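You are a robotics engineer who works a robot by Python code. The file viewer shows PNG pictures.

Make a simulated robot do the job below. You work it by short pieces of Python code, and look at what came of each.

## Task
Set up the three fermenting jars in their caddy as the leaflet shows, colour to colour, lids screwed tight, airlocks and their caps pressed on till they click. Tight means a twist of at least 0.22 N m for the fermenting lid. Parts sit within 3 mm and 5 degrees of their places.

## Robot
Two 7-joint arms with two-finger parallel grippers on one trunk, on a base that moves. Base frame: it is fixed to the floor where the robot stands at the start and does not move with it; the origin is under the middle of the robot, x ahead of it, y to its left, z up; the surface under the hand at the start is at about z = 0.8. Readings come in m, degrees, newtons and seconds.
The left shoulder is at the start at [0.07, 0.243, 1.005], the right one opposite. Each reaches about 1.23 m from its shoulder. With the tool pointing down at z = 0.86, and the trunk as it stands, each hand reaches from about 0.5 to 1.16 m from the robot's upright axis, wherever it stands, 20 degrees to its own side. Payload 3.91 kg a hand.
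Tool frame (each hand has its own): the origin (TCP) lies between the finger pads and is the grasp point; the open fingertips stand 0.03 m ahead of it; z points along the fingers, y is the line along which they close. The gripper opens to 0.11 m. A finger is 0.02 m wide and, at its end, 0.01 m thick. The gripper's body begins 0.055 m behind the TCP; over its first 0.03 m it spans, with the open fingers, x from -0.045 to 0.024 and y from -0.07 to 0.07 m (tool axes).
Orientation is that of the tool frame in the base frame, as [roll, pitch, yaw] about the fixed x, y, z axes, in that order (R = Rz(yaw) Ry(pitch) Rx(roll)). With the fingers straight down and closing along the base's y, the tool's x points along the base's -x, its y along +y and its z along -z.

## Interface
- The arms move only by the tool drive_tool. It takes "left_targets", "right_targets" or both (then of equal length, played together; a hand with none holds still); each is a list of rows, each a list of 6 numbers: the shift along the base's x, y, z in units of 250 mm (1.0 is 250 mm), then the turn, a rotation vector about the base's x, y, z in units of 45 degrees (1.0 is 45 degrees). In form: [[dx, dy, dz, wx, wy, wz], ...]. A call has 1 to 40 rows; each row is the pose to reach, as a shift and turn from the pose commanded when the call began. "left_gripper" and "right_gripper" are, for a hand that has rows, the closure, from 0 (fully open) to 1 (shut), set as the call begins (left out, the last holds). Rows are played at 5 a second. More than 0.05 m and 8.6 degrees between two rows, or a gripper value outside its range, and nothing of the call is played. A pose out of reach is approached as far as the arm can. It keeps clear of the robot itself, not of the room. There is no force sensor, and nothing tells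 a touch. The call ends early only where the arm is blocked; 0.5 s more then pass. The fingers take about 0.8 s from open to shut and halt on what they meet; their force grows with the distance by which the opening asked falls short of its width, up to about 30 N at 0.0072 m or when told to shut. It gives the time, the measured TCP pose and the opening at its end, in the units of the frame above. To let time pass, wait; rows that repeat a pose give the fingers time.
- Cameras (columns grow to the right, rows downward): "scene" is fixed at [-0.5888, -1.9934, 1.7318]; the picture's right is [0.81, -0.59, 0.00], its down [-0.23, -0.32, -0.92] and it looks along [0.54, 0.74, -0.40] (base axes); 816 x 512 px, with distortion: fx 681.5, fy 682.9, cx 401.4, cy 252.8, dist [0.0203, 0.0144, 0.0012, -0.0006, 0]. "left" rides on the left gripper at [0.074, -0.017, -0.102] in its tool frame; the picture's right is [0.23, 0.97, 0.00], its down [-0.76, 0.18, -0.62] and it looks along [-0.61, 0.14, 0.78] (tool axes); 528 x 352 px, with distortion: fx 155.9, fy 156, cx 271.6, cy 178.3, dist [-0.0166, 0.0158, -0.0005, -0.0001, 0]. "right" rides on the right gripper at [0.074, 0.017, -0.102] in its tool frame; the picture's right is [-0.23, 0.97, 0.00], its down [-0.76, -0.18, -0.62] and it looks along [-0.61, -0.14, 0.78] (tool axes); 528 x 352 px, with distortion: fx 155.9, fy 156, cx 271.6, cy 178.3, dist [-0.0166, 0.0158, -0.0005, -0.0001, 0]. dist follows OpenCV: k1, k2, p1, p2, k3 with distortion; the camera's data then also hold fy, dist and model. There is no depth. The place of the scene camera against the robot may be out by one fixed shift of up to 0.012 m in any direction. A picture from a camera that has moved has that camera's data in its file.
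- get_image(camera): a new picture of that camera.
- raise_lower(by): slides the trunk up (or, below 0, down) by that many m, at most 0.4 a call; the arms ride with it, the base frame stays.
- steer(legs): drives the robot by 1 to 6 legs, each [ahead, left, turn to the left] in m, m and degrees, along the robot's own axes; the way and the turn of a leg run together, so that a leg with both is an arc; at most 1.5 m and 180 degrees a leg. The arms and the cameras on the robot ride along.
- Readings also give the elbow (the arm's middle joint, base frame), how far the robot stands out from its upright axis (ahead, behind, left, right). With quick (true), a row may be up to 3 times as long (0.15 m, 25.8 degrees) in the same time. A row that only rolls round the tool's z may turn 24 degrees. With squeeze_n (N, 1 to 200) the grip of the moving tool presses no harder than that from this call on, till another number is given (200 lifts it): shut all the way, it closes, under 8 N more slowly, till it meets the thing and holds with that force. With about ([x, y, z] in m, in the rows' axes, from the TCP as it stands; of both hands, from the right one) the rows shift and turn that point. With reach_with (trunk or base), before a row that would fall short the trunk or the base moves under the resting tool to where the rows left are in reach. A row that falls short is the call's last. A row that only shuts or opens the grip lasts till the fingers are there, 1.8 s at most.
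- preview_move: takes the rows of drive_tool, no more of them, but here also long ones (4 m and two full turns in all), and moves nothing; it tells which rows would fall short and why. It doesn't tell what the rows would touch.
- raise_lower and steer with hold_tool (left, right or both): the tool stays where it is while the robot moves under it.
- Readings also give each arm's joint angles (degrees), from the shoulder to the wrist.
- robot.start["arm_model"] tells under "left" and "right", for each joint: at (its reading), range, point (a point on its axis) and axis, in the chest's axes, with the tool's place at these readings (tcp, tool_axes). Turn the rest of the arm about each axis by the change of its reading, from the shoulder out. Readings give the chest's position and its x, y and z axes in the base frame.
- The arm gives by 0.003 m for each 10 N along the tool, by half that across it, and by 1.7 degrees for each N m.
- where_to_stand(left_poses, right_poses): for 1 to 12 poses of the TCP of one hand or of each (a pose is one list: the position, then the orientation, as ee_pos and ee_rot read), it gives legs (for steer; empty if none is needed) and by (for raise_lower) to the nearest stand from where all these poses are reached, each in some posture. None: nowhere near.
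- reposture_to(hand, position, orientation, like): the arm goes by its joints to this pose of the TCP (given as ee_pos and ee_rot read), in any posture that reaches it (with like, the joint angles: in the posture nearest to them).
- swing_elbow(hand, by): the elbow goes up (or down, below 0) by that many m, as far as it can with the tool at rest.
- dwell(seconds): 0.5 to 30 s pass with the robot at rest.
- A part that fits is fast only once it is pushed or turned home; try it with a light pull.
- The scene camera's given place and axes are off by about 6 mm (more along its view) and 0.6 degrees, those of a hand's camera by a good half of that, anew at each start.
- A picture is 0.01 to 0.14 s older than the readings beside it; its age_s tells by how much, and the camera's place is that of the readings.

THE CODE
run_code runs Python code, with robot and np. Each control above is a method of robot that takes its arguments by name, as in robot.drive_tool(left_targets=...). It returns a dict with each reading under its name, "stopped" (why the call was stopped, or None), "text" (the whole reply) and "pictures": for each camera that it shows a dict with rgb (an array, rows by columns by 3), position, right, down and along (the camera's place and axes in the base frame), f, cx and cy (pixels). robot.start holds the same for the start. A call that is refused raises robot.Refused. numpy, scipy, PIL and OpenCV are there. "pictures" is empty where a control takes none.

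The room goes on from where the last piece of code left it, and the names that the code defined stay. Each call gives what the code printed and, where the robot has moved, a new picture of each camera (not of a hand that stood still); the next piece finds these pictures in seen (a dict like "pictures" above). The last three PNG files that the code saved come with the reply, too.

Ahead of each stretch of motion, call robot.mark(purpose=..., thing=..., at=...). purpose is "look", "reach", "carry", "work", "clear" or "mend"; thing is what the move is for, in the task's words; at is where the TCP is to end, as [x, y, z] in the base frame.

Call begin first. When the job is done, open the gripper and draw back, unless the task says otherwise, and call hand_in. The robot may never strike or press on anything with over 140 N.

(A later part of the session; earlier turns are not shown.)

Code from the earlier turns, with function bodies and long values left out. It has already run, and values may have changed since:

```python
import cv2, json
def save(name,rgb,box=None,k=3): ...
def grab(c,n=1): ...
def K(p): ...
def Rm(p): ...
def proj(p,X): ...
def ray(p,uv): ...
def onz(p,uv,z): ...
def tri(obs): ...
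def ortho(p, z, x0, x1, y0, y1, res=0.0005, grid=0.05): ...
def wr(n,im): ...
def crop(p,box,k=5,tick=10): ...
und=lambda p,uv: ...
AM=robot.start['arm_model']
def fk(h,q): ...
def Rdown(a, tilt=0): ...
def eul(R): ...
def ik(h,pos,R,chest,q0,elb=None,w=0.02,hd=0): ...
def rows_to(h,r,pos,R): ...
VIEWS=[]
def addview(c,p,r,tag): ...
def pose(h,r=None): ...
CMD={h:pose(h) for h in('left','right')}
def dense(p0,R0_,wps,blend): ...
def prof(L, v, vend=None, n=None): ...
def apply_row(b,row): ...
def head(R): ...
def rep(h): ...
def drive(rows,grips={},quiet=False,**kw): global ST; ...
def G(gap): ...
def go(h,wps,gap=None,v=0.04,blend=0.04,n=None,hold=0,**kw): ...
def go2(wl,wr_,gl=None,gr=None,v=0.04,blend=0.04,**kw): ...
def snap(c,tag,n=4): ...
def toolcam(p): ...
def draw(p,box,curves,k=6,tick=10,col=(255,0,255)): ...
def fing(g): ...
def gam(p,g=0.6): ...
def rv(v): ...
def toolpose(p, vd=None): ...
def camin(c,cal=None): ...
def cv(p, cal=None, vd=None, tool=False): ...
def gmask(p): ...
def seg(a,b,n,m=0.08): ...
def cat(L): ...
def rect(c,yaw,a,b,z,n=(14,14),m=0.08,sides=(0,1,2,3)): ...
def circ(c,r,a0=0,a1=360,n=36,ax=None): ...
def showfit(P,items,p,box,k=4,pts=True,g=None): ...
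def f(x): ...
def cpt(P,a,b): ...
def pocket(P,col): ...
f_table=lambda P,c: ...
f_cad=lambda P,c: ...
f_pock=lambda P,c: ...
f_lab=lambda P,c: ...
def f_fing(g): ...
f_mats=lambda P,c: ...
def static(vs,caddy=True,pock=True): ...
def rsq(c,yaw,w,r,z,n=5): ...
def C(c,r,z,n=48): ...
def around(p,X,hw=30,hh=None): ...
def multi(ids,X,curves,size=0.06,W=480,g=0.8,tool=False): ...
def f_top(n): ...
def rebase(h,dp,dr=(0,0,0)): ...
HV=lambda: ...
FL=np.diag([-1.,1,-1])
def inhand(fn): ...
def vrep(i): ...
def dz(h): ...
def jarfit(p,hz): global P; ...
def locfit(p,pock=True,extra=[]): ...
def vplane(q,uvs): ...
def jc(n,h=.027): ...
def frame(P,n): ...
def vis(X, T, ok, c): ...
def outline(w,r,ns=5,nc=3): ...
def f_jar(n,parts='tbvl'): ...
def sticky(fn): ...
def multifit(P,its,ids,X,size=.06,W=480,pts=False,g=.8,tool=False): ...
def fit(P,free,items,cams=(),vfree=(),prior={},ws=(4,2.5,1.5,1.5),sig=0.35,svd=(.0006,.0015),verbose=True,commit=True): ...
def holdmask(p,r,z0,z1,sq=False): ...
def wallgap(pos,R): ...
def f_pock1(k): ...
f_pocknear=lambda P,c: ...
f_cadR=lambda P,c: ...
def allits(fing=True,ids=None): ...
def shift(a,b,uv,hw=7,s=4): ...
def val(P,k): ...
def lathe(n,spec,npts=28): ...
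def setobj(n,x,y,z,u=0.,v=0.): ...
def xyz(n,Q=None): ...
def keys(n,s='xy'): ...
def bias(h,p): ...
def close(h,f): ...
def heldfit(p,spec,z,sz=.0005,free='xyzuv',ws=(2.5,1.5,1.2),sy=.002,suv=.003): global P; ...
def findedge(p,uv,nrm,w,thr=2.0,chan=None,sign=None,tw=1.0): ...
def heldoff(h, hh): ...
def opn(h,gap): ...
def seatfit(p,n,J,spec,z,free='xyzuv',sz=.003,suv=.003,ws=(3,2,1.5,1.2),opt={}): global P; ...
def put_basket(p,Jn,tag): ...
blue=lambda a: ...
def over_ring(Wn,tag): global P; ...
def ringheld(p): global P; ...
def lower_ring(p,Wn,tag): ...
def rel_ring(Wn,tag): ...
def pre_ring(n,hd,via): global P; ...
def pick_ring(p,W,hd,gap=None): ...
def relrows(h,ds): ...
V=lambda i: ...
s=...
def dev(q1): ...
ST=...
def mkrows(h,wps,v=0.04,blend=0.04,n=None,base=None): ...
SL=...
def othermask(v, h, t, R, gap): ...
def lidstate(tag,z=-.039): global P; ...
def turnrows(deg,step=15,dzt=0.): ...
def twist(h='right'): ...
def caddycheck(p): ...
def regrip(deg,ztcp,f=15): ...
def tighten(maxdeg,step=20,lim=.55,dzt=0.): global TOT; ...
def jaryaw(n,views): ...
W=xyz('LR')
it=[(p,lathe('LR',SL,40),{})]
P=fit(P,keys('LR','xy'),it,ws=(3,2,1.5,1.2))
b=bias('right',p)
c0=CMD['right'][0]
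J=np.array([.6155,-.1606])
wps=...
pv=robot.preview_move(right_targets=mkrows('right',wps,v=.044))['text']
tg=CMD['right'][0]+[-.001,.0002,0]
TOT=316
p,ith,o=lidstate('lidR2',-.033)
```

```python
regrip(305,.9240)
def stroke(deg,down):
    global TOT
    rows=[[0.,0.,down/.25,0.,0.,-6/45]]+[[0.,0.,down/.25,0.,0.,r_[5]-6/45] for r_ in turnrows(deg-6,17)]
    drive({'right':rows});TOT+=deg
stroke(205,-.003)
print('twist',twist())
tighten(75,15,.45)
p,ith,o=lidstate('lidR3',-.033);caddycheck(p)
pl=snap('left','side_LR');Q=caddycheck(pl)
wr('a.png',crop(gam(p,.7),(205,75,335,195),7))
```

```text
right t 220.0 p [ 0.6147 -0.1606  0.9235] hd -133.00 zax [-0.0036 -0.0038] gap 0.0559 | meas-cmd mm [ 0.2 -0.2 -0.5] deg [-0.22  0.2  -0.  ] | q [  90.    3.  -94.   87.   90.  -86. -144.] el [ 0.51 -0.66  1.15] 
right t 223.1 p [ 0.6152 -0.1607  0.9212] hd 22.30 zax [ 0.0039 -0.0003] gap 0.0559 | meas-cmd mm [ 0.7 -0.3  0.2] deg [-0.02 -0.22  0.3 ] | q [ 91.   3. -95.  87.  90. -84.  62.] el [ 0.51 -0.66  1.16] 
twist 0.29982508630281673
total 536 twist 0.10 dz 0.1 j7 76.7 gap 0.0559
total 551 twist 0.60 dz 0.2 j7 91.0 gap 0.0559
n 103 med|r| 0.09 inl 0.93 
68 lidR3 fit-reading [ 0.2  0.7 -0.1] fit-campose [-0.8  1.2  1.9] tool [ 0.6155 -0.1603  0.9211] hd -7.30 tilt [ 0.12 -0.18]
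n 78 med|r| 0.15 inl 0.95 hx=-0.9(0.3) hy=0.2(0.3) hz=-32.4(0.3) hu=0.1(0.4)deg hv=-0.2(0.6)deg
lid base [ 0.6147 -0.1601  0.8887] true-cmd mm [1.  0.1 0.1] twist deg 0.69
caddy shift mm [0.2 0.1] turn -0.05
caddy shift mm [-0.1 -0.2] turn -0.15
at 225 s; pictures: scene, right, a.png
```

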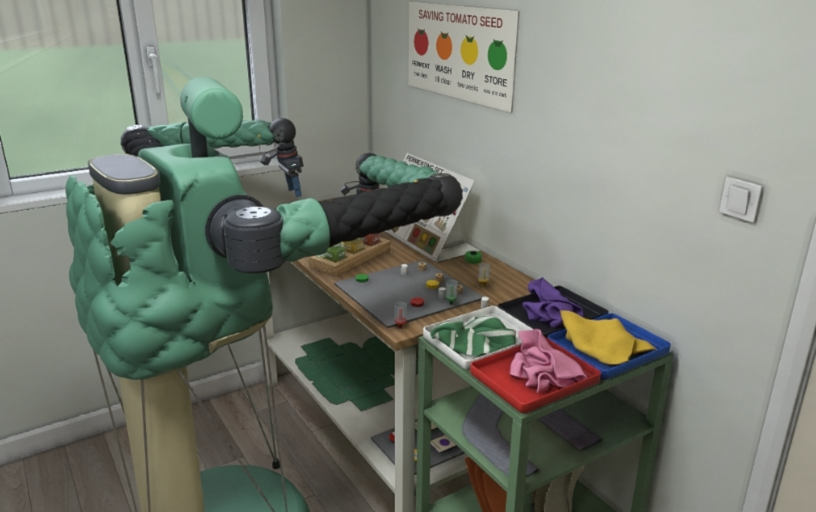

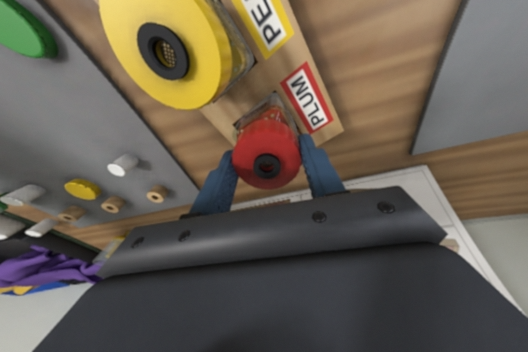

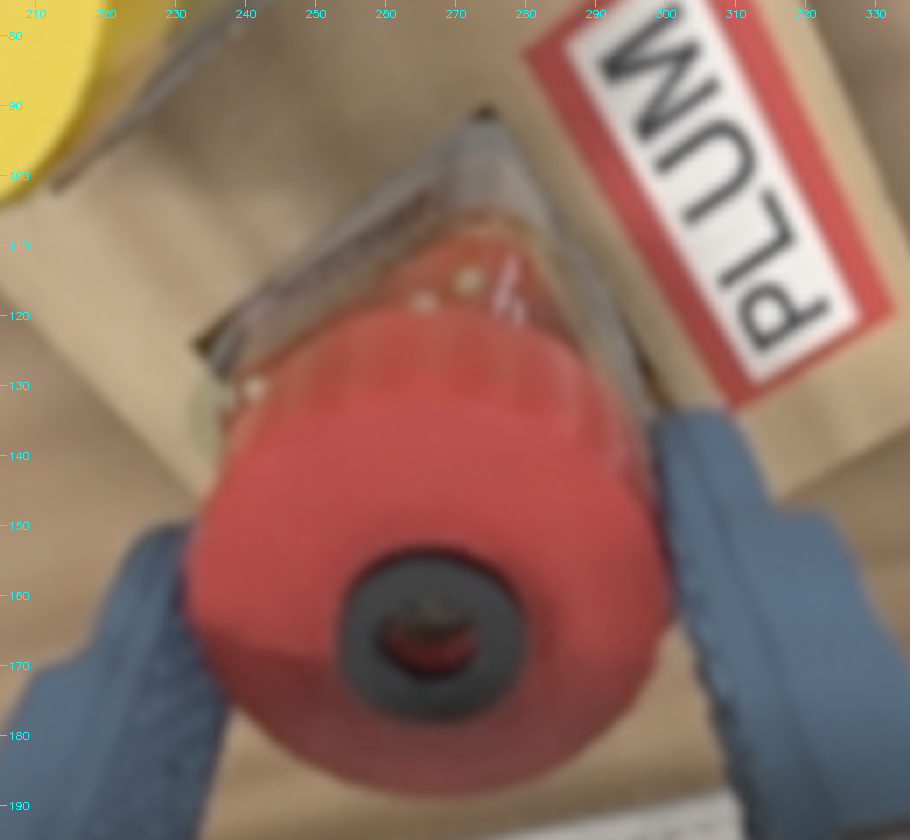

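```python
tighten(8,8,.45)
p,ith,o=lidstate('lidR4',-.033);caddycheck(p)
drive({'right':turnrows(-5.5,8)})
p2,ith,o=lidstate('lidR5',-.033)
wr('a.png',np.hstack([crop(gam(v,.7),(215,75,325,195),7) for v in(p,p2)]))
```

```text
total 559 twist 0.70 dz -1.5 j7 98.9 gap 0.0559
n 83 med|r| 0.08 inl 0.94 
70 lidR4 fit-reading [-0.   0.5  1.1] fit-campose [-0.1  1.3  0.3] tool [ 0.6142 -0.1599  0.9206] hd -15.25 tilt [-0.11 -0.2 ]
n 79 med|r| 0.11 inl 0.90 hx=1.2(0.3) hy=0.0(0.3) hz=-32.3(0.4) hu=0.7(0.5)deg hv=-0.0(0.7)deg
lid base [ 0.6152 -0.1603  0.8883] true-cmd mm [-0.3  0.5 -0.4] twist deg 0.75
caddy shift mm [-0.5  0.1] turn -0.12
right t 225.8 p [ 0.6139 -0.1604  0.9195] hd -10.70 zax [-0.0003 -0.0017] gap 0.0561 | meas-cmd mm [-0.6 -0.  -1.5] deg [-0.1   0.02 -0.2 ] | q [ 91.   3. -96.  87.  91. -84.  94.] el [ 0.51 -0.66  1.17] 
n 91 med|r| 0.11 inl 0.87 
71 lidR5 fit-reading [-0.3  0.3  1.3] fit-campose [-0.4  0.6 -0.2] tool [ 0.6136 -0.1601  0.9208] hd -10.69 tilt [-0.13 -0.03]
n 79 med|r| 0.11 inl 0.89 hx=1.3(0.3) hy=-0.0(0.3) hz=-32.4(0.3) hu=0.6(0.4)deg hv=0.2(0.6)deg
lid base [ 0.6148 -0.1603  0.8883] true-cmd mm [-0.9  0.3 -0.2] twist deg -0.19
at 226 s; pictures: scene, right, a.png
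```

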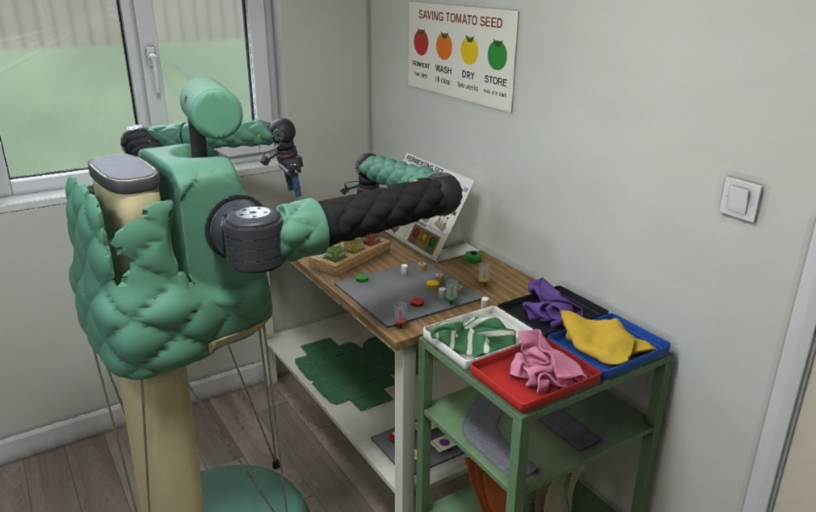

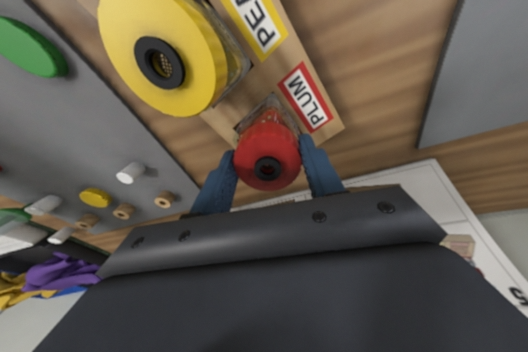

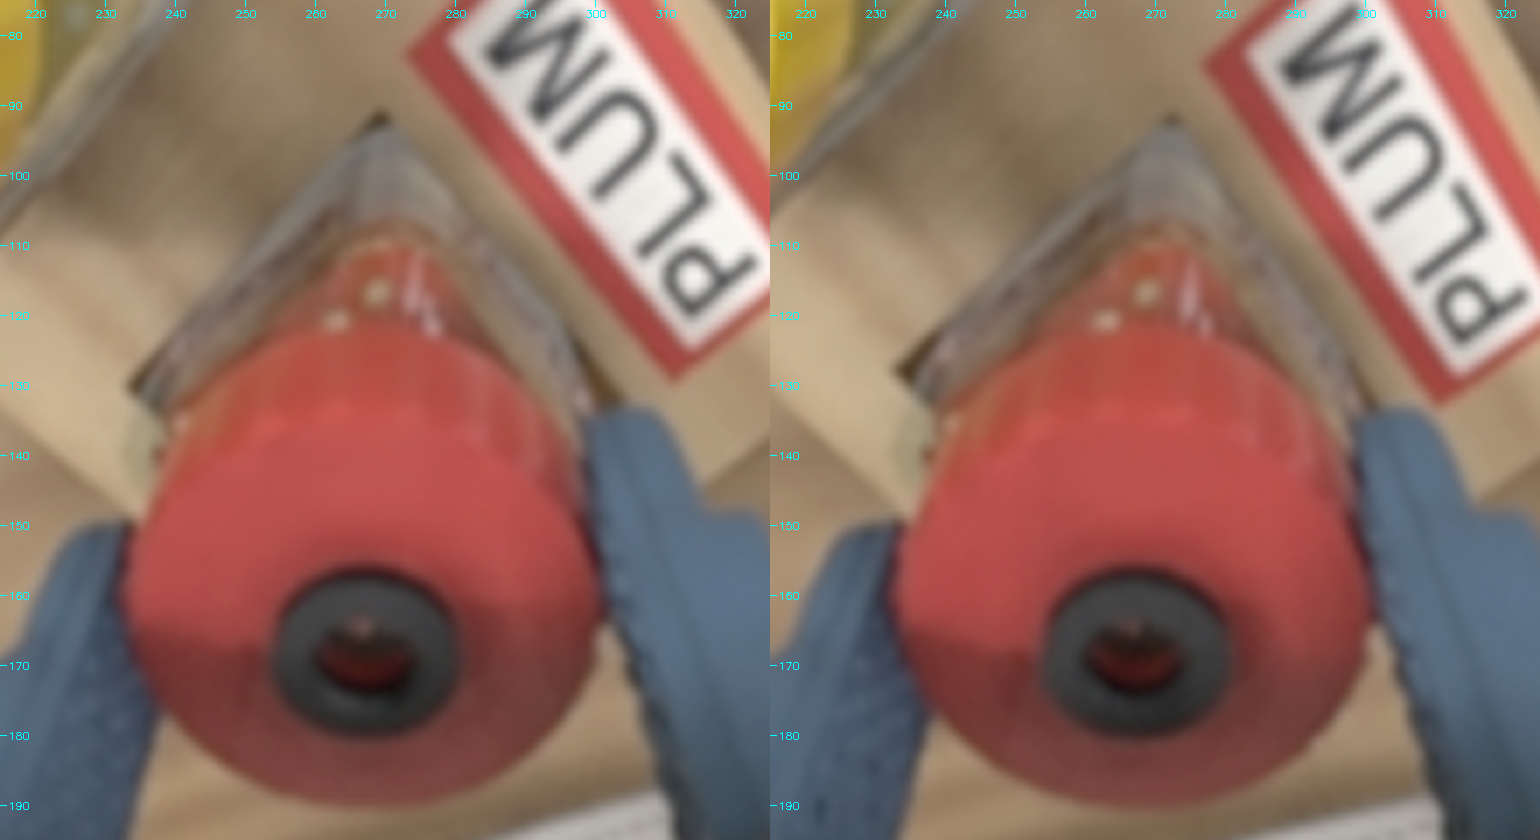

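```python
setobj('TR',.6152,-.1603,.8883)
P['LGx']=.8625;P['LGy']=-.423
itLG=[(VIEWS[i],lathe('LG',SL,40),{}) for i in(63,64,0)]
P=fit(P,keys('LG','xy'),itLG,ws=(4,3,2,1.5))
P.update(e0x=.7455,e0y=-.3657,e1x=.893,e1y=-.3735)
f_le=lambda P,c:seg([P['e0x'],P['e0y'],.8045],[P['e1x'],P['e1y'],1.065],40,.02)
itE=[(VIEWS[i],f_le,{}) for i in(0,1,3,6,12,13,47,55,65,66)]
P=fit(P,['e0x','e0y','e1x','e1y'],itE,ws=(3,2,1.5))
wr('a.png',np.hstack([showfit(P,itLG+itE,VIEWS[63],(380,0,528,150),5),showfit(P,itE,VIEWS[65],(378,60,528,210),5)]))
# the right gripper as the scene and left cameras see it
t,R=toolpose(VIEWS[2]);bx=lambda z:np.array([[-.045,-.07,z],[.024,-.07,z],[.024,.07,z],[-.045,.07,z],[-.045,-.07,z]])@R.T+t
cu=[bx(-.055),bx(-.085)]+[C(t,.045,t[2]+h) for h in(.12,.15,.19)]
wr('b.png',draw(gam(V(0),.6),(350,115,440,245),cu,8))
```

```text
n 203 med|r| 0.36 inl 0.70 LGx=862.1(0.1) LGy=-424.0(0.1)
n 208 med|r| 0.11 inl 1.00 e0x=744.4(0.4) e0y=-363.9(0.3) e1x=893.7(0.5) e1y=-374.5(0.4)
at 226 s; pictures: a.png, b.png
```

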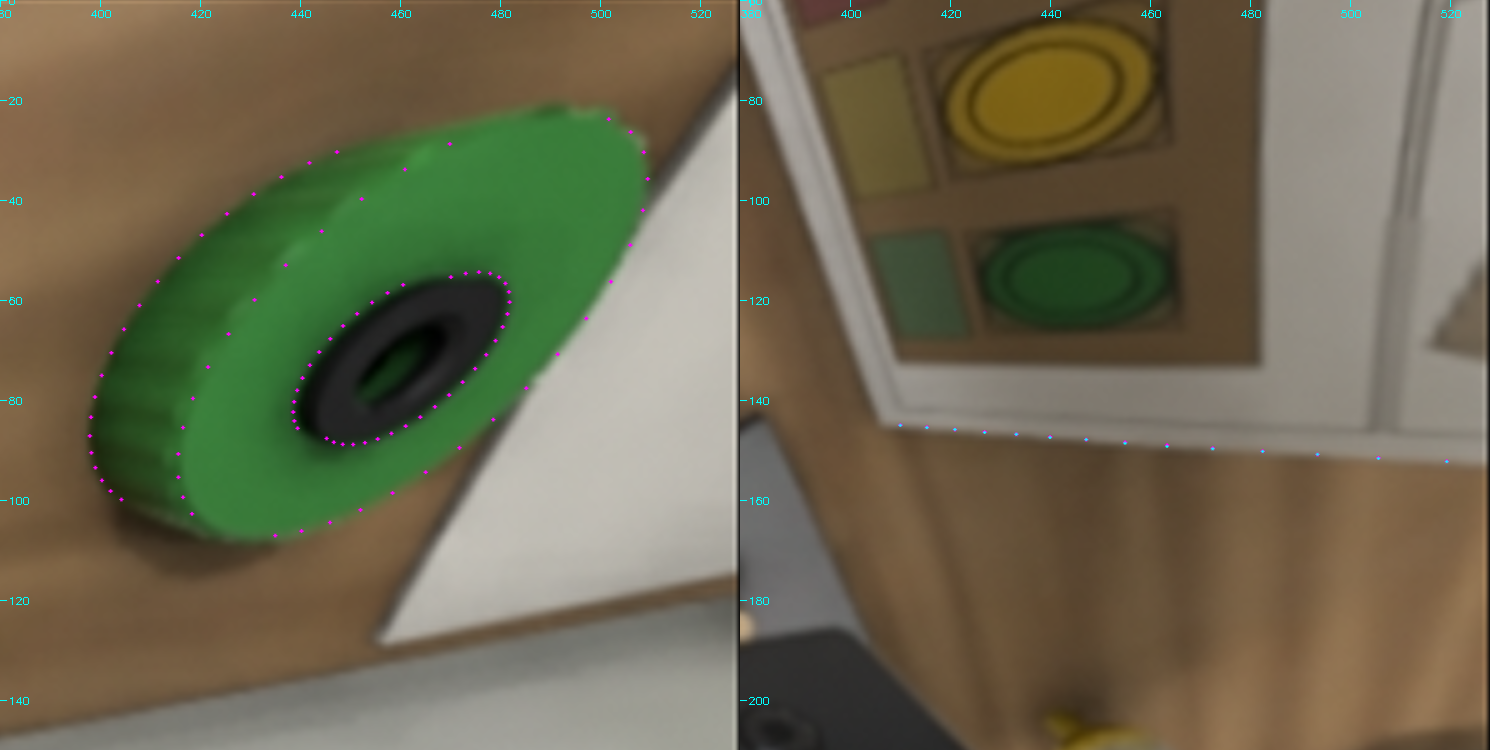

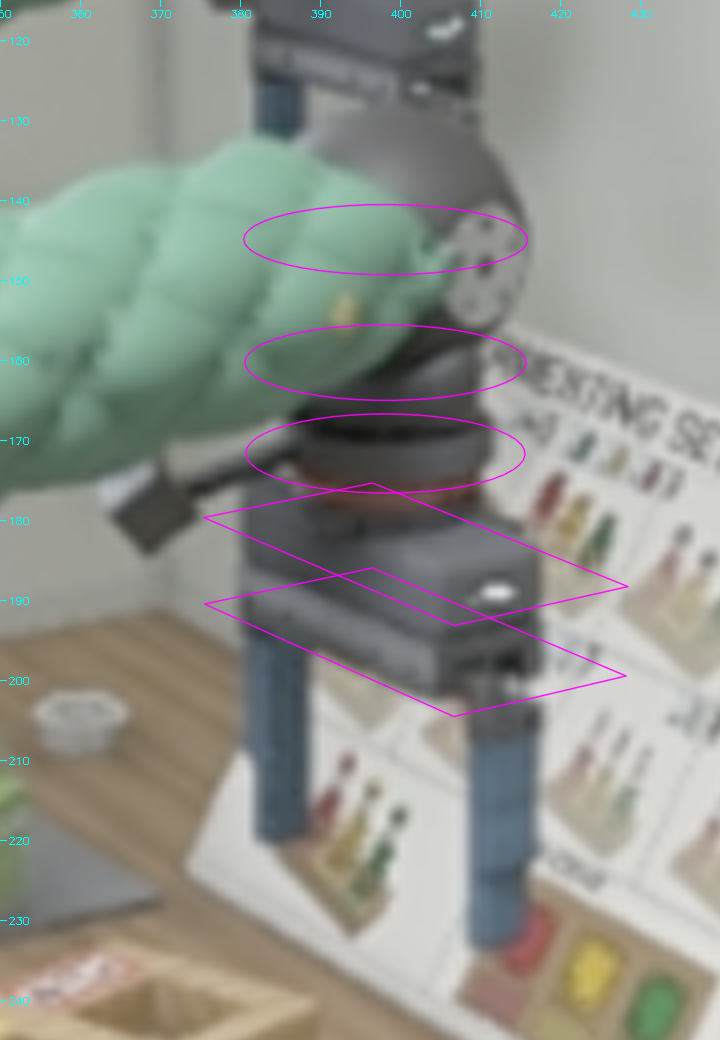

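```python
import inspect
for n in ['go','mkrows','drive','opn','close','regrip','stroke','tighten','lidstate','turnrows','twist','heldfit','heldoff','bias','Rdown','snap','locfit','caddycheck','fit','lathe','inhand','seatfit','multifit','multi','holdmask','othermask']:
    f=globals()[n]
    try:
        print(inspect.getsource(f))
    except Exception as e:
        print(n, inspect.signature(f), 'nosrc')
print(SL); print(FL)
print(pose('right'), CMD['right'])
print(ST.keys())
```

```text
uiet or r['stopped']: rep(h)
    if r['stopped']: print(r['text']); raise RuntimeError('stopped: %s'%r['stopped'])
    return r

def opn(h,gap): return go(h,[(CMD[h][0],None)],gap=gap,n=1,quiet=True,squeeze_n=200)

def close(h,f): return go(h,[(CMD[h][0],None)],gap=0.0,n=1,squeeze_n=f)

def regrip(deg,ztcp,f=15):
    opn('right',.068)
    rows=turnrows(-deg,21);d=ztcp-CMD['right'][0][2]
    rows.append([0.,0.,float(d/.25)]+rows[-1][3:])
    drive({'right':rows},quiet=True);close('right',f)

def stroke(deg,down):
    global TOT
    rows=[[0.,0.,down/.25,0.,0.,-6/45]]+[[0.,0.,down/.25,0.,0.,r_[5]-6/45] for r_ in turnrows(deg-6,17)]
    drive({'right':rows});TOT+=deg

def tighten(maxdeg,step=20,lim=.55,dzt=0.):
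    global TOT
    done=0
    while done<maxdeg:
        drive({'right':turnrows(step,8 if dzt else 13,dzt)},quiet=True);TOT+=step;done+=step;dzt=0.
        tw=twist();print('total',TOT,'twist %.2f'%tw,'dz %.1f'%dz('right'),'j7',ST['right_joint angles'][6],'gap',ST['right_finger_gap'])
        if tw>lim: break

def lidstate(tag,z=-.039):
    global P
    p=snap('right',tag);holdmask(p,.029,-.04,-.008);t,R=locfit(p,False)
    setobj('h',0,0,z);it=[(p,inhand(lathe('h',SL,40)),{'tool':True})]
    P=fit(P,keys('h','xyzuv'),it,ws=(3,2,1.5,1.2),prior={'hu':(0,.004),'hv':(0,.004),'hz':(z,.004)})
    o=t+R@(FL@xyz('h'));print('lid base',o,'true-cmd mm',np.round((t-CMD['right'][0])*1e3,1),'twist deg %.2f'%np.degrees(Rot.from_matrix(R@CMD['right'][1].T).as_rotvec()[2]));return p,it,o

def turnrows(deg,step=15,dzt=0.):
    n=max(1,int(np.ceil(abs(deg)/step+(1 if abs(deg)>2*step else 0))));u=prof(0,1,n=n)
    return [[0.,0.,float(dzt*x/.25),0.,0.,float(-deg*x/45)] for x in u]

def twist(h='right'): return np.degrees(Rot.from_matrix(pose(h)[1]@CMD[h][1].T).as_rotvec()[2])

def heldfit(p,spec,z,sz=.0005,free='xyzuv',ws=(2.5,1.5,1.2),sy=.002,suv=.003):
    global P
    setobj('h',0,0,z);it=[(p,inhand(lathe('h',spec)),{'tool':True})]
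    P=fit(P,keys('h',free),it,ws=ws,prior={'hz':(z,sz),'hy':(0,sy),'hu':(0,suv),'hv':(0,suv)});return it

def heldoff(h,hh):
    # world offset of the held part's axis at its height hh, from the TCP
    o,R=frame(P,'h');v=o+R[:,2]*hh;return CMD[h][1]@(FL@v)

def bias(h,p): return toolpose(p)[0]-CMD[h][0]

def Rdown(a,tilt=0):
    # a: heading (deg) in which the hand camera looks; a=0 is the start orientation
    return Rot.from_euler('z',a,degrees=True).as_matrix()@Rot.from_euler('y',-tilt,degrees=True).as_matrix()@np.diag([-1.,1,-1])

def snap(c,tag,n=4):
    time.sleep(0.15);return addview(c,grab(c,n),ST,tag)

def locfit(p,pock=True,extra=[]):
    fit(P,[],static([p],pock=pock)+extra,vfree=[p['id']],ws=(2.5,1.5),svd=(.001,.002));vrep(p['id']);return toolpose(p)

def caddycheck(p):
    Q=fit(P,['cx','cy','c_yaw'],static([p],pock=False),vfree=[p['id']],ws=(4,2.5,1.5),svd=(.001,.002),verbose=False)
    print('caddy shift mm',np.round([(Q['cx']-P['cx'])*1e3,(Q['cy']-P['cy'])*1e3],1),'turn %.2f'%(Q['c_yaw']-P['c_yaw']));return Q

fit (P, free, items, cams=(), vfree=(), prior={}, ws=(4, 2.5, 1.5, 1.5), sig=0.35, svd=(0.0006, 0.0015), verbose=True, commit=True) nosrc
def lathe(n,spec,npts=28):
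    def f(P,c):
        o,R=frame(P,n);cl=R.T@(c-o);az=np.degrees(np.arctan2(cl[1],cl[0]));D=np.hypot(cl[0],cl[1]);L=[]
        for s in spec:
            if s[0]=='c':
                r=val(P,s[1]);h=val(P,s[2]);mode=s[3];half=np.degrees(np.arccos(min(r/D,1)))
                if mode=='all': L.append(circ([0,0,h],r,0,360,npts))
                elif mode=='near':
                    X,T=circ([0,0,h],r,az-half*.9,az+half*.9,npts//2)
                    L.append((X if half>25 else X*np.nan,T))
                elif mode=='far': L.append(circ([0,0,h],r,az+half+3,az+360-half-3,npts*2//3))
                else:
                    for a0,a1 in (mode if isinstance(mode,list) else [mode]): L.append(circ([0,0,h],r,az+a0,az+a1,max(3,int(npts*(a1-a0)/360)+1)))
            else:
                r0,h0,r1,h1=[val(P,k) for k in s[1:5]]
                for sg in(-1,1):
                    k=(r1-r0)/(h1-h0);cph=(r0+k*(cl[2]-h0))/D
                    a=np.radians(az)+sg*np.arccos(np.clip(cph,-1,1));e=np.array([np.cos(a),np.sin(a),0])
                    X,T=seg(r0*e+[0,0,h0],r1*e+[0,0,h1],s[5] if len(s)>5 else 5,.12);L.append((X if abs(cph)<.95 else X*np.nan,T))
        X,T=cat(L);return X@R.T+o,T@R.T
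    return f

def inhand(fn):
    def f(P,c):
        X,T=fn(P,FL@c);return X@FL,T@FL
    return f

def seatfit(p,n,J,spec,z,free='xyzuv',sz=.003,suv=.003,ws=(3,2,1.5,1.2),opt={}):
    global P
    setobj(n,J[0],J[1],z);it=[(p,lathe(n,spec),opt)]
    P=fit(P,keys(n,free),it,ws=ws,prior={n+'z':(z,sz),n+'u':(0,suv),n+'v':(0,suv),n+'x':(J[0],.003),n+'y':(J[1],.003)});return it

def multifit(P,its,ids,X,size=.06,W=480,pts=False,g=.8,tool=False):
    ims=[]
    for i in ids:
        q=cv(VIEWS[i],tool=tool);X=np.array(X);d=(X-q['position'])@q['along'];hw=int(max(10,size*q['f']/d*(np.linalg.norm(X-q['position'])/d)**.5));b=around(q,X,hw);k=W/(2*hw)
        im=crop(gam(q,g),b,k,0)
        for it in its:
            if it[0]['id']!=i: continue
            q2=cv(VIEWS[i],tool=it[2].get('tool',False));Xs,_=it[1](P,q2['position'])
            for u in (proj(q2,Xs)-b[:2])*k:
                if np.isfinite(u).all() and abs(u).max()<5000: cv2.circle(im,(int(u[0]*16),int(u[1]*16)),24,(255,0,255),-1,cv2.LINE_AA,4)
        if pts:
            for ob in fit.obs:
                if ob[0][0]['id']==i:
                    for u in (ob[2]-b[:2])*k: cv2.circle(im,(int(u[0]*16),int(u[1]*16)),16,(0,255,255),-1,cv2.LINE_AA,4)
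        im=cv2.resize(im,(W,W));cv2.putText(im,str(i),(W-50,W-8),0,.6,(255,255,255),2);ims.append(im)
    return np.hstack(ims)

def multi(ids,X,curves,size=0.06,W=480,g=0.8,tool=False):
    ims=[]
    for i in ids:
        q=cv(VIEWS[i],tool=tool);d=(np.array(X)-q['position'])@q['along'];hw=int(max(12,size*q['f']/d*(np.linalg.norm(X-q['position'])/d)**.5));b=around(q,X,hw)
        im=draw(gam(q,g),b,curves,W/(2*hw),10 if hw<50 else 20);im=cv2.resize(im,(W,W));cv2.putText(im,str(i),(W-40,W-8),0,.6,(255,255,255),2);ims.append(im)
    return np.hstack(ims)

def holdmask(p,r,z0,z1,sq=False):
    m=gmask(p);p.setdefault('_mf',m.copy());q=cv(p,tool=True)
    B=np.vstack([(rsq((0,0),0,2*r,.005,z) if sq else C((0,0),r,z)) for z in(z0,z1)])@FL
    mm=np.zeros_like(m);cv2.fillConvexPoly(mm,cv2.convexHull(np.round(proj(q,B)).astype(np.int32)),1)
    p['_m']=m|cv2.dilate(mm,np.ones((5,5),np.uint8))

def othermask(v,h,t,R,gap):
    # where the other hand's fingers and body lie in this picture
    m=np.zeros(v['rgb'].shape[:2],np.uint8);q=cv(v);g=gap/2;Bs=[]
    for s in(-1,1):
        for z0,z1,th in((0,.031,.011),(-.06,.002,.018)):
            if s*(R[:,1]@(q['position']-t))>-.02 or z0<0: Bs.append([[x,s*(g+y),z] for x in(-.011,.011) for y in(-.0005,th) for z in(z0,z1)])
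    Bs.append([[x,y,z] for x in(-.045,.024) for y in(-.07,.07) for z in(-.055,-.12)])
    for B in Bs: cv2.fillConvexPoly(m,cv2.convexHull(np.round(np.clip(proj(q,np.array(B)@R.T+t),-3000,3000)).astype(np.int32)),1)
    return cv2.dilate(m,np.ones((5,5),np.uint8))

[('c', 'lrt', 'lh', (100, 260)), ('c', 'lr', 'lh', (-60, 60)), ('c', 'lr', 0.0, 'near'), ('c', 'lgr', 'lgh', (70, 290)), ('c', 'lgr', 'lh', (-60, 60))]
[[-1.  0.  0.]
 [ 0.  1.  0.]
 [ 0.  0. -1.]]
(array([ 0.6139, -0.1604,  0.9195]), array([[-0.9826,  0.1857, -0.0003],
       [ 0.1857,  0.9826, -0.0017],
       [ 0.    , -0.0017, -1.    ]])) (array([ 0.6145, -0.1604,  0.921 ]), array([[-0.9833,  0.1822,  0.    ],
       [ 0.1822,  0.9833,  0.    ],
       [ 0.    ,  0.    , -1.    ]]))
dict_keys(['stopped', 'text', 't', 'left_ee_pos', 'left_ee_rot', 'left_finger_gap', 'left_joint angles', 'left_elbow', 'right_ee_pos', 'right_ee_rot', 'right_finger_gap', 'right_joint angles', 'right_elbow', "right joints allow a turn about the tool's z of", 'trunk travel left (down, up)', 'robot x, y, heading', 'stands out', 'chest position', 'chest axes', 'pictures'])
at 226 s; pictures: none, as the robot has not moved
```

```python
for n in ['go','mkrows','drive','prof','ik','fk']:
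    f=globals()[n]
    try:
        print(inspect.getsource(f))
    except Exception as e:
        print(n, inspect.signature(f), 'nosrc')
for i,v in enumerate(VIEWS): print(i,v.get('tag'),v.get('cam'),end='; ')
print(xyz('LG'),xyz('WG'),xyz('TY'),xyz('TR'))
wr('a.png',cv2.resize(gam(cv(VIEWS[71]),.8),None,fx=2.5,fy=2.5,interpolation=cv2.INTER_CUBIC))
s=robot.get_image(camera='scene')
wr('b.png',cv2.resize(s['pictures']['scene']['rgb'][120:400,330:780],None,fx=3,fy=3,interpolation=cv2.INTER_CUBIC))
```

```text
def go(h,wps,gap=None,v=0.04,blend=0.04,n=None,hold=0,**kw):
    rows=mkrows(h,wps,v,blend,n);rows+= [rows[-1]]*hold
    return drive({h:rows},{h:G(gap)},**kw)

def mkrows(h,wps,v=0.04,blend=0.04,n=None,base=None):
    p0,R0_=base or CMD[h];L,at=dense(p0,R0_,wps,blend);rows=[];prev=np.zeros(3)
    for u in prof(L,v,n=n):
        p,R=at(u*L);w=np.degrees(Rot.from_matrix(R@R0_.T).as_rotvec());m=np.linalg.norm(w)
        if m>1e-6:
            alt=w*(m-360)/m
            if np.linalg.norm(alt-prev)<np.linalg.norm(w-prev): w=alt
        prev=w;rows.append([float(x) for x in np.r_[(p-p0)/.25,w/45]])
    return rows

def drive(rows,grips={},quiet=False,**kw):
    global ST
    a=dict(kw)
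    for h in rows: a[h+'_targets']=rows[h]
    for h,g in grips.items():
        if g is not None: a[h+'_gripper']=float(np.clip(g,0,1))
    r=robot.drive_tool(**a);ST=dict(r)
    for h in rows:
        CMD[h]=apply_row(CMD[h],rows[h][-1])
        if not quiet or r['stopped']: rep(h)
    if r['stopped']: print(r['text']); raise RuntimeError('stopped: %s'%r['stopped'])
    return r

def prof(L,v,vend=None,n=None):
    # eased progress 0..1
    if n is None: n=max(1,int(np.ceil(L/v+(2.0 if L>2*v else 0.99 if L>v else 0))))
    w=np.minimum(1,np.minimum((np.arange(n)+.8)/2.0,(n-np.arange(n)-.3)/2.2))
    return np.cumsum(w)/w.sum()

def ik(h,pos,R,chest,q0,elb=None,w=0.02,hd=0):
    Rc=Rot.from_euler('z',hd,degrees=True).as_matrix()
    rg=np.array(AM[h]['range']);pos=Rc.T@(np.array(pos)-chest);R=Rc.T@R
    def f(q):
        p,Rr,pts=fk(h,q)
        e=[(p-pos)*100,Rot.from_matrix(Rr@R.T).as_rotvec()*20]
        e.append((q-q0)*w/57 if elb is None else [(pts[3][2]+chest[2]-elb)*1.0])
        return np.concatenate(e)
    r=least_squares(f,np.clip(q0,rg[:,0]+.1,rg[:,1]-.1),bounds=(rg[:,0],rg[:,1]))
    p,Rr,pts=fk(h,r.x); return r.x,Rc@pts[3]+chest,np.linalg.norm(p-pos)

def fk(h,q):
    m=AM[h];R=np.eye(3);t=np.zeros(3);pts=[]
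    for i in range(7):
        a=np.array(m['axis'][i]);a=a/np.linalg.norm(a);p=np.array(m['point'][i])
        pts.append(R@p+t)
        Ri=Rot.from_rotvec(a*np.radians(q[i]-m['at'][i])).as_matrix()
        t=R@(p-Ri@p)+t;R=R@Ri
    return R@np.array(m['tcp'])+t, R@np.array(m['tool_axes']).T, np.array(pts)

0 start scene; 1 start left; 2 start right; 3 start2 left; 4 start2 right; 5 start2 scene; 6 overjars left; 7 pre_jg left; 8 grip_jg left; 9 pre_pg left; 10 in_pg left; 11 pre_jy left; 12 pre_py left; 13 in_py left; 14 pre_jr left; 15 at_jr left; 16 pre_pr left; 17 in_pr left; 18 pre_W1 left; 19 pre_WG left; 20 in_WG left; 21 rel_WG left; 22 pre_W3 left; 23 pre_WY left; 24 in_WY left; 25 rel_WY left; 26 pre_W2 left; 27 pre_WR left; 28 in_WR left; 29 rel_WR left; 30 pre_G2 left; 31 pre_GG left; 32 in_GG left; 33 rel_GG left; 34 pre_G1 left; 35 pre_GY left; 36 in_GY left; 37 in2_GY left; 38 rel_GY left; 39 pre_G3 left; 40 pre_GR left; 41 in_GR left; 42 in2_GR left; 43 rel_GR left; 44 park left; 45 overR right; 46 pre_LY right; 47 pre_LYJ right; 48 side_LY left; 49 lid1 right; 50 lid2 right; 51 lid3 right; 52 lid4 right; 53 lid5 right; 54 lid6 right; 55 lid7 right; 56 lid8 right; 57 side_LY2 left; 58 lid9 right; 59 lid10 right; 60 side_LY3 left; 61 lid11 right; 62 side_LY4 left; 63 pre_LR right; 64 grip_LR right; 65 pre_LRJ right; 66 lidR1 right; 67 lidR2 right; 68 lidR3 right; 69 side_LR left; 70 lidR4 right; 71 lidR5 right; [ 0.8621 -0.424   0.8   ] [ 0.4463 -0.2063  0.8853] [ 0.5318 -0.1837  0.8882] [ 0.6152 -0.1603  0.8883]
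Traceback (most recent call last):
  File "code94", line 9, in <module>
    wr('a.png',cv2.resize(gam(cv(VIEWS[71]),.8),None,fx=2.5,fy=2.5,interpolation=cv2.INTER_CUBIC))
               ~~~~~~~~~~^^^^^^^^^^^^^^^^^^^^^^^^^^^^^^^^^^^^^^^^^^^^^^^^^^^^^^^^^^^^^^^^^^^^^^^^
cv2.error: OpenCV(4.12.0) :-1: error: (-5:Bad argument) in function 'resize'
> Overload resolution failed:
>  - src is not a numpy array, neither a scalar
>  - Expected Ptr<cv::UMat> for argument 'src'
at 226 s; pictures: none, as the robot has not moved
```

```python
def big(v,k=2.5,g=.8): return cv2.resize(gam(cv(v),g)['rgb'],None,fx=k,fy=k,interpolation=cv2.INTER_CUBIC)
wr('a.png',big(VIEWS[63]))
wr('c.png',big(VIEWS[45]))
s=robot.get_image(camera='scene')
wr('b.png',cv2.resize(s['pictures']['scene']['rgb'][120:400,330:780],None,fx=3,fy=3,interpolation=cv2.INTER_CUBIC))
```

```text
at 226 s; pictures: a.png, c.png, b.png
```

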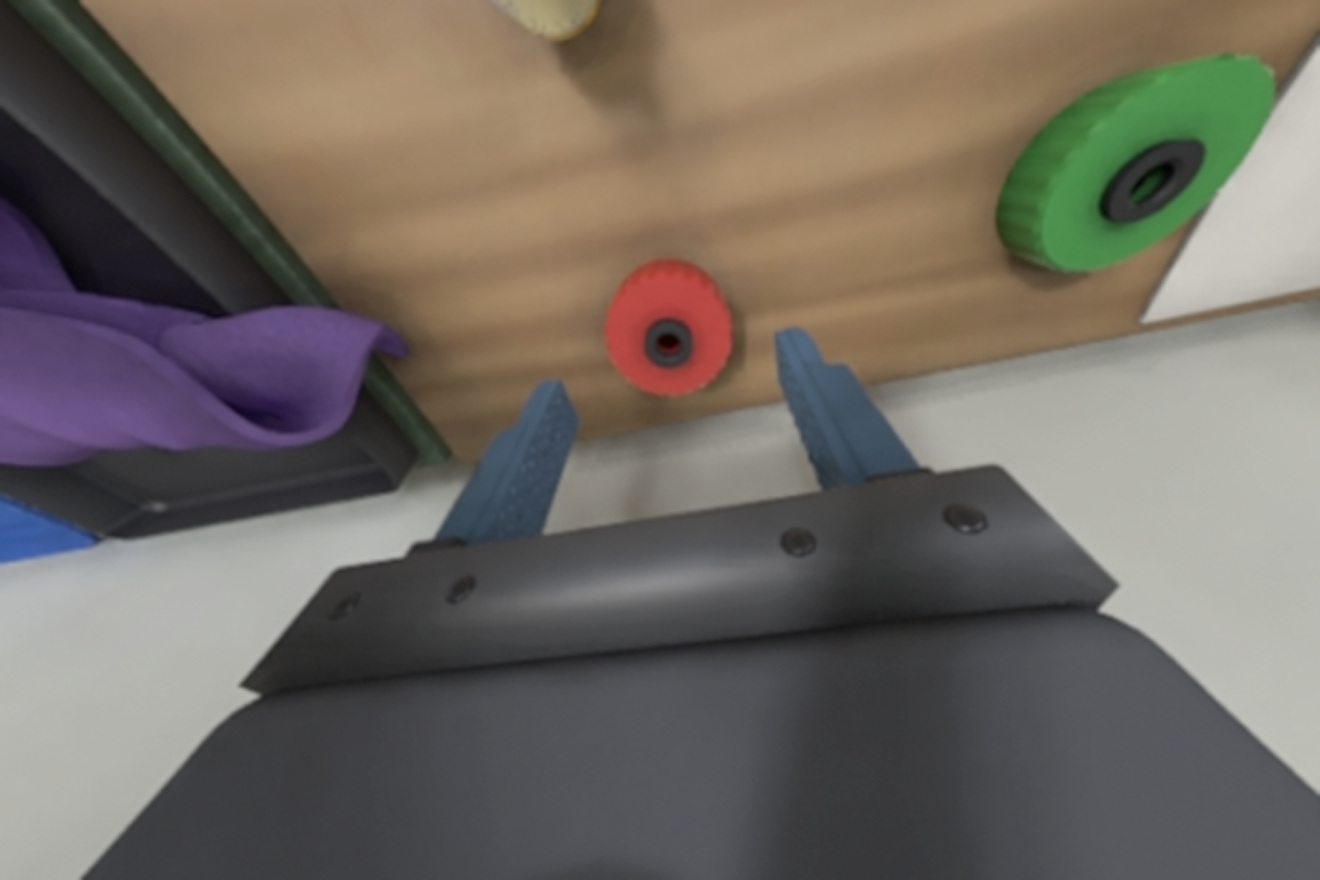

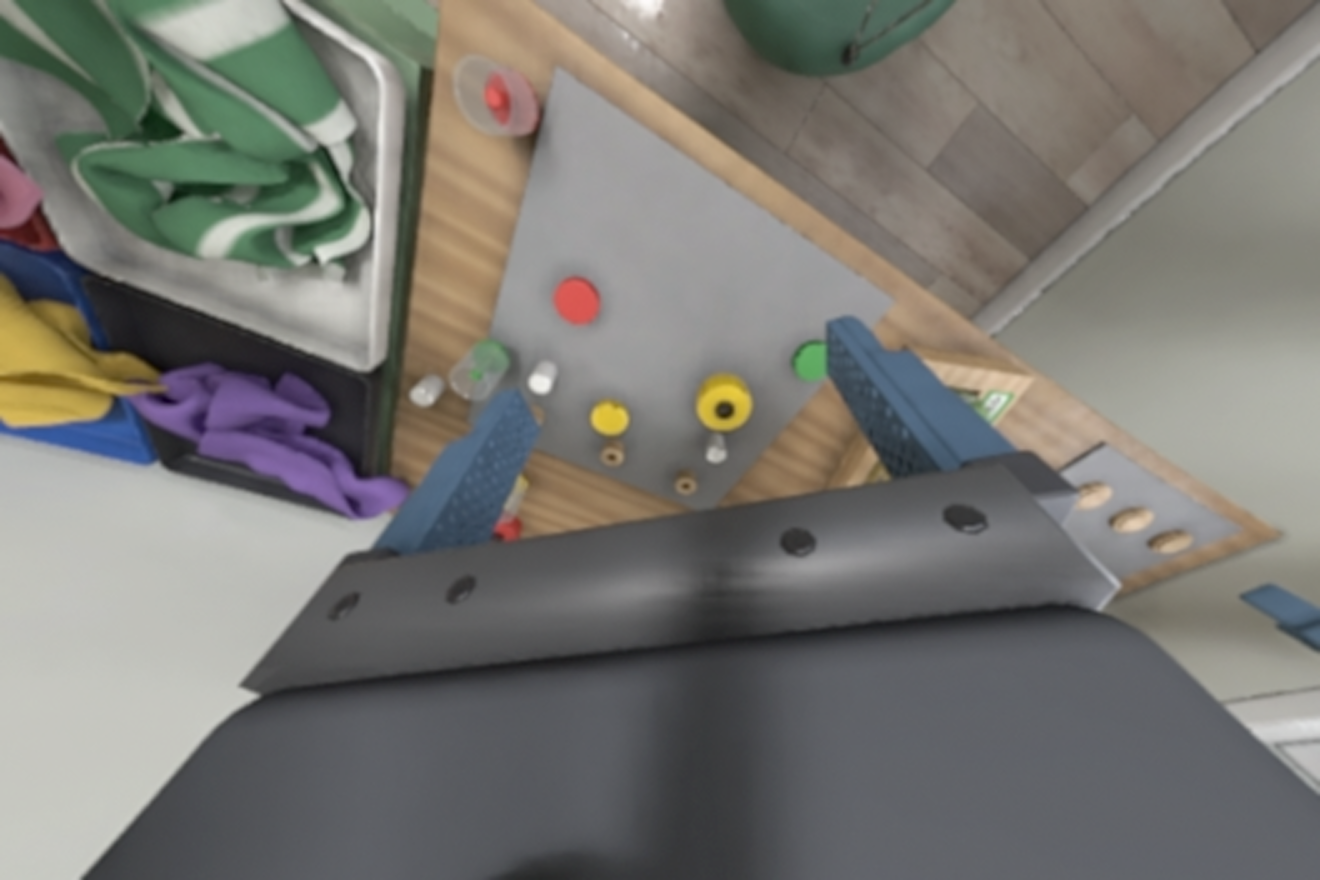

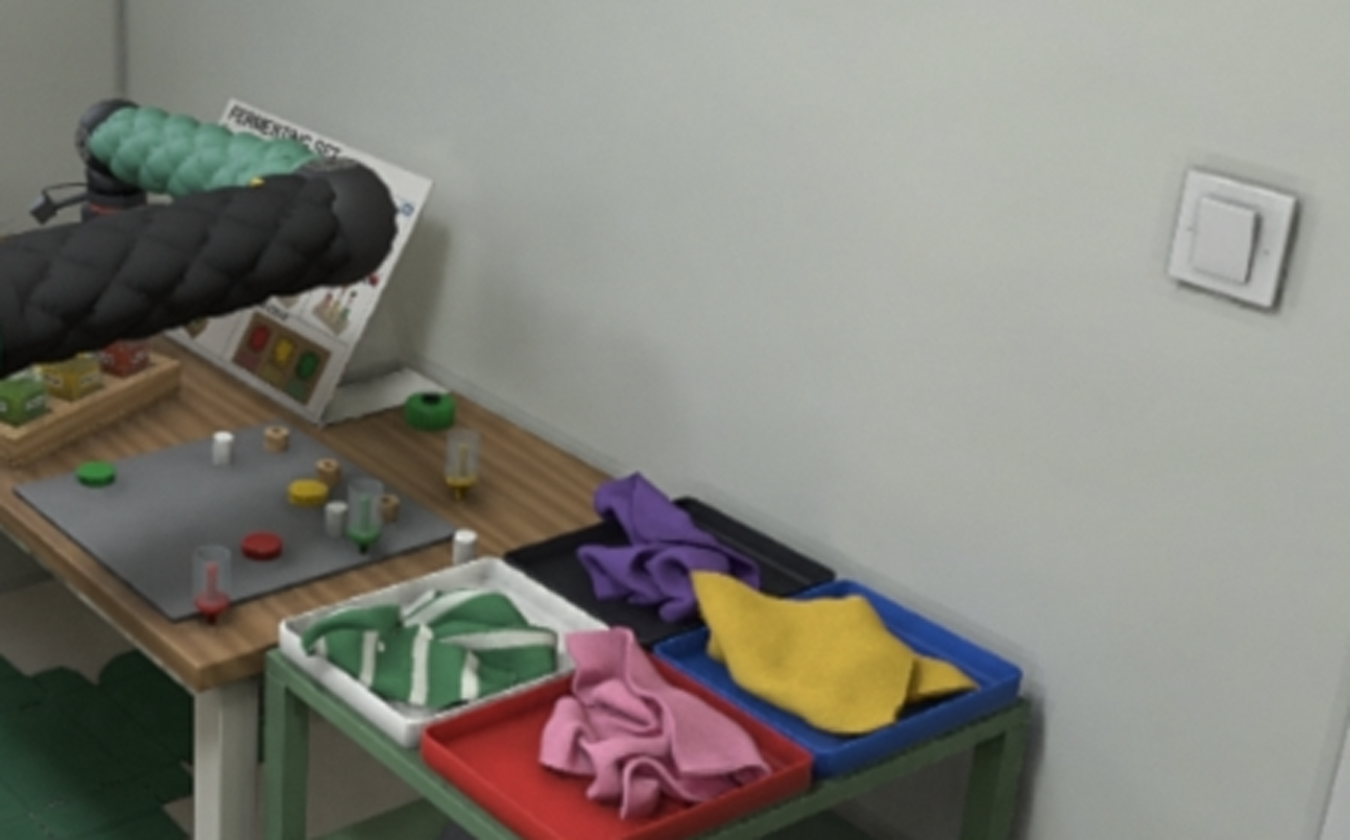

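```python
print(AM['right']['range'])
Rg=Rdown(86,7);print(Rg)
LG=xyz('LG');ax=Rg[:,2]
gp=LG+[0,0,.0150]-ax*.019   # pads' middle on the lid's axis
print('grip',gp)
wps=[(CMD['right'][0]+[0,0,.06],None),((.70,-.41,.985),Rdown(70,5)),((.845,-.455,.94),Rg),(gp-ax*.045,Rg)]
rows=mkrows('right',wps,.04,.04);print(len(rows))
print(robot.preview_move(right_targets=rows)['text'])
```

```text
[[-66.0, 170.0], [-23.0, 147.0], [-147.0, 147.0], [2.0, 144.0], [-164.0, 164.0], [-115.0, 115.0], [-172.0, 172.0]]
[[-0.0692 -0.9976  0.0085]
 [-0.9901  0.0698  0.1216]
 [-0.1219  0.     -0.9925]]
grip [ 0.862  -0.4263  0.8339]
21
every row is in reach
at 226 s; pictures: scene
```

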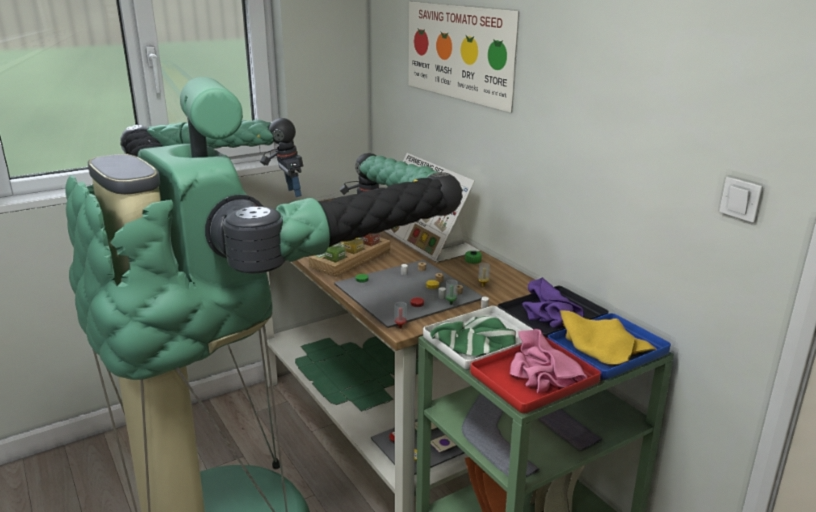

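```python
robot.mark(purpose='clear',thing='red lid',at=[.6145,-.1604,.98])
opn('right',.076)
robot.mark(purpose='reach',thing='green lid',at=[float(x) for x in gp])
go('right',wps,v=.04,blend=.04)
p=snap('right','pre_LG');print(p['id'])
wr('a.png',big(p))
```

```text
right t 231.2 p [ 0.8608 -0.4333  0.8784] hd 86.00 zax [0.0085 0.1216] gap 0.0761 | meas-cmd mm [-0.8 -1.6 -0.1] deg [ 0. -0.  0.] | q [ 86.  20. -92.  68.  92. -80. -38.] el [ 0.49 -0.8   1.11] 
72
at 231 s; pictures: scene, right, a.png
```

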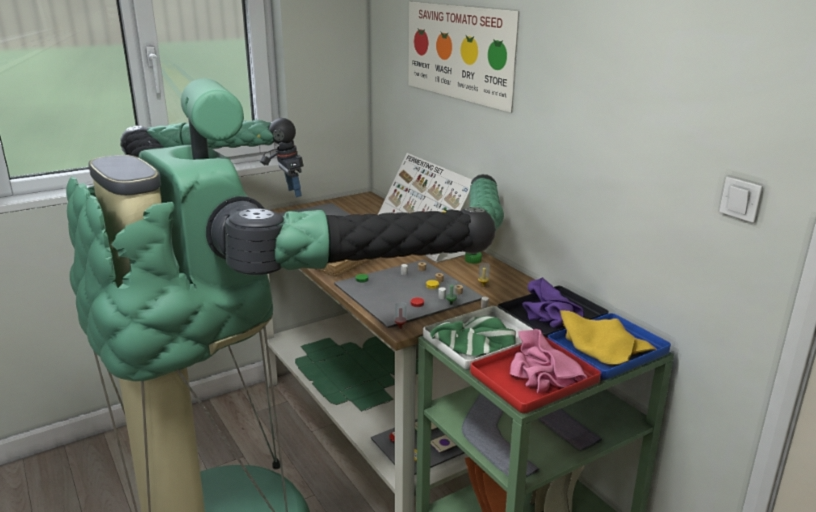

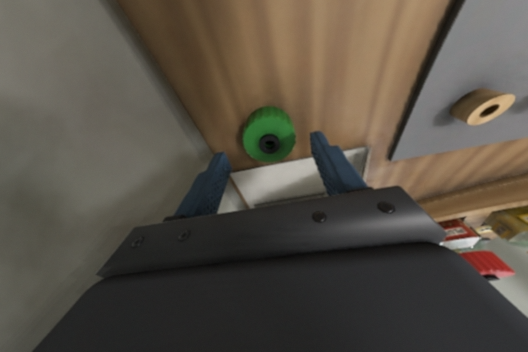

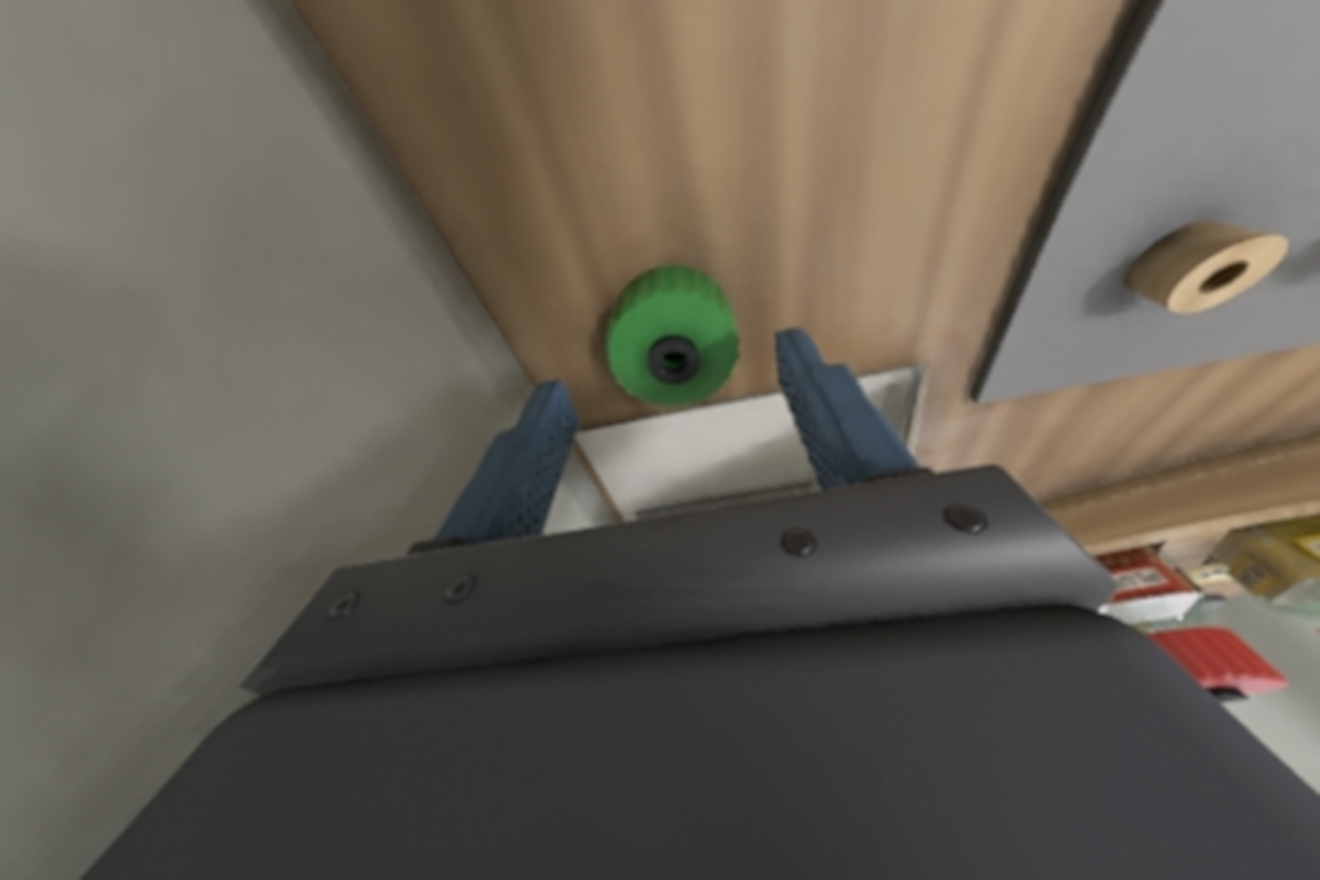

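```python
t,R=locfit(p,False)
LG0=xyz('LG').copy()
it=[(p,lathe('LG',SL,40),{})]
P=fit(P,keys('LG','xy'),it,ws=(4,2.5,1.5,1.2))
print(xyz('LG'),LG0,'bias',bias('right',p)*1e3)
wr('a.png',multifit(P,it,[p['id']],xyz('LG')+[0,0,.012],.06,700))
```

```text
n 52 med|r| 0.11 inl 0.81 
72 pre_LG fit-reading [ 0.7  0.7 -0.1] fit-campose [ 0.6 -0.5 -0.7] tool [ 0.8615 -0.4326  0.8783] hd 86.04 tilt [0.48 7.03]
n 88 med|r| 0.20 inl 0.85 LGx=861.8(0.1) LGy=-423.1(0.1)
[ 0.8618 -0.4231  0.8   ] [ 0.8621 -0.424   0.8   ] bias [-0.0381 -0.829  -0.1957]
at 231 s; pictures: a.png
```

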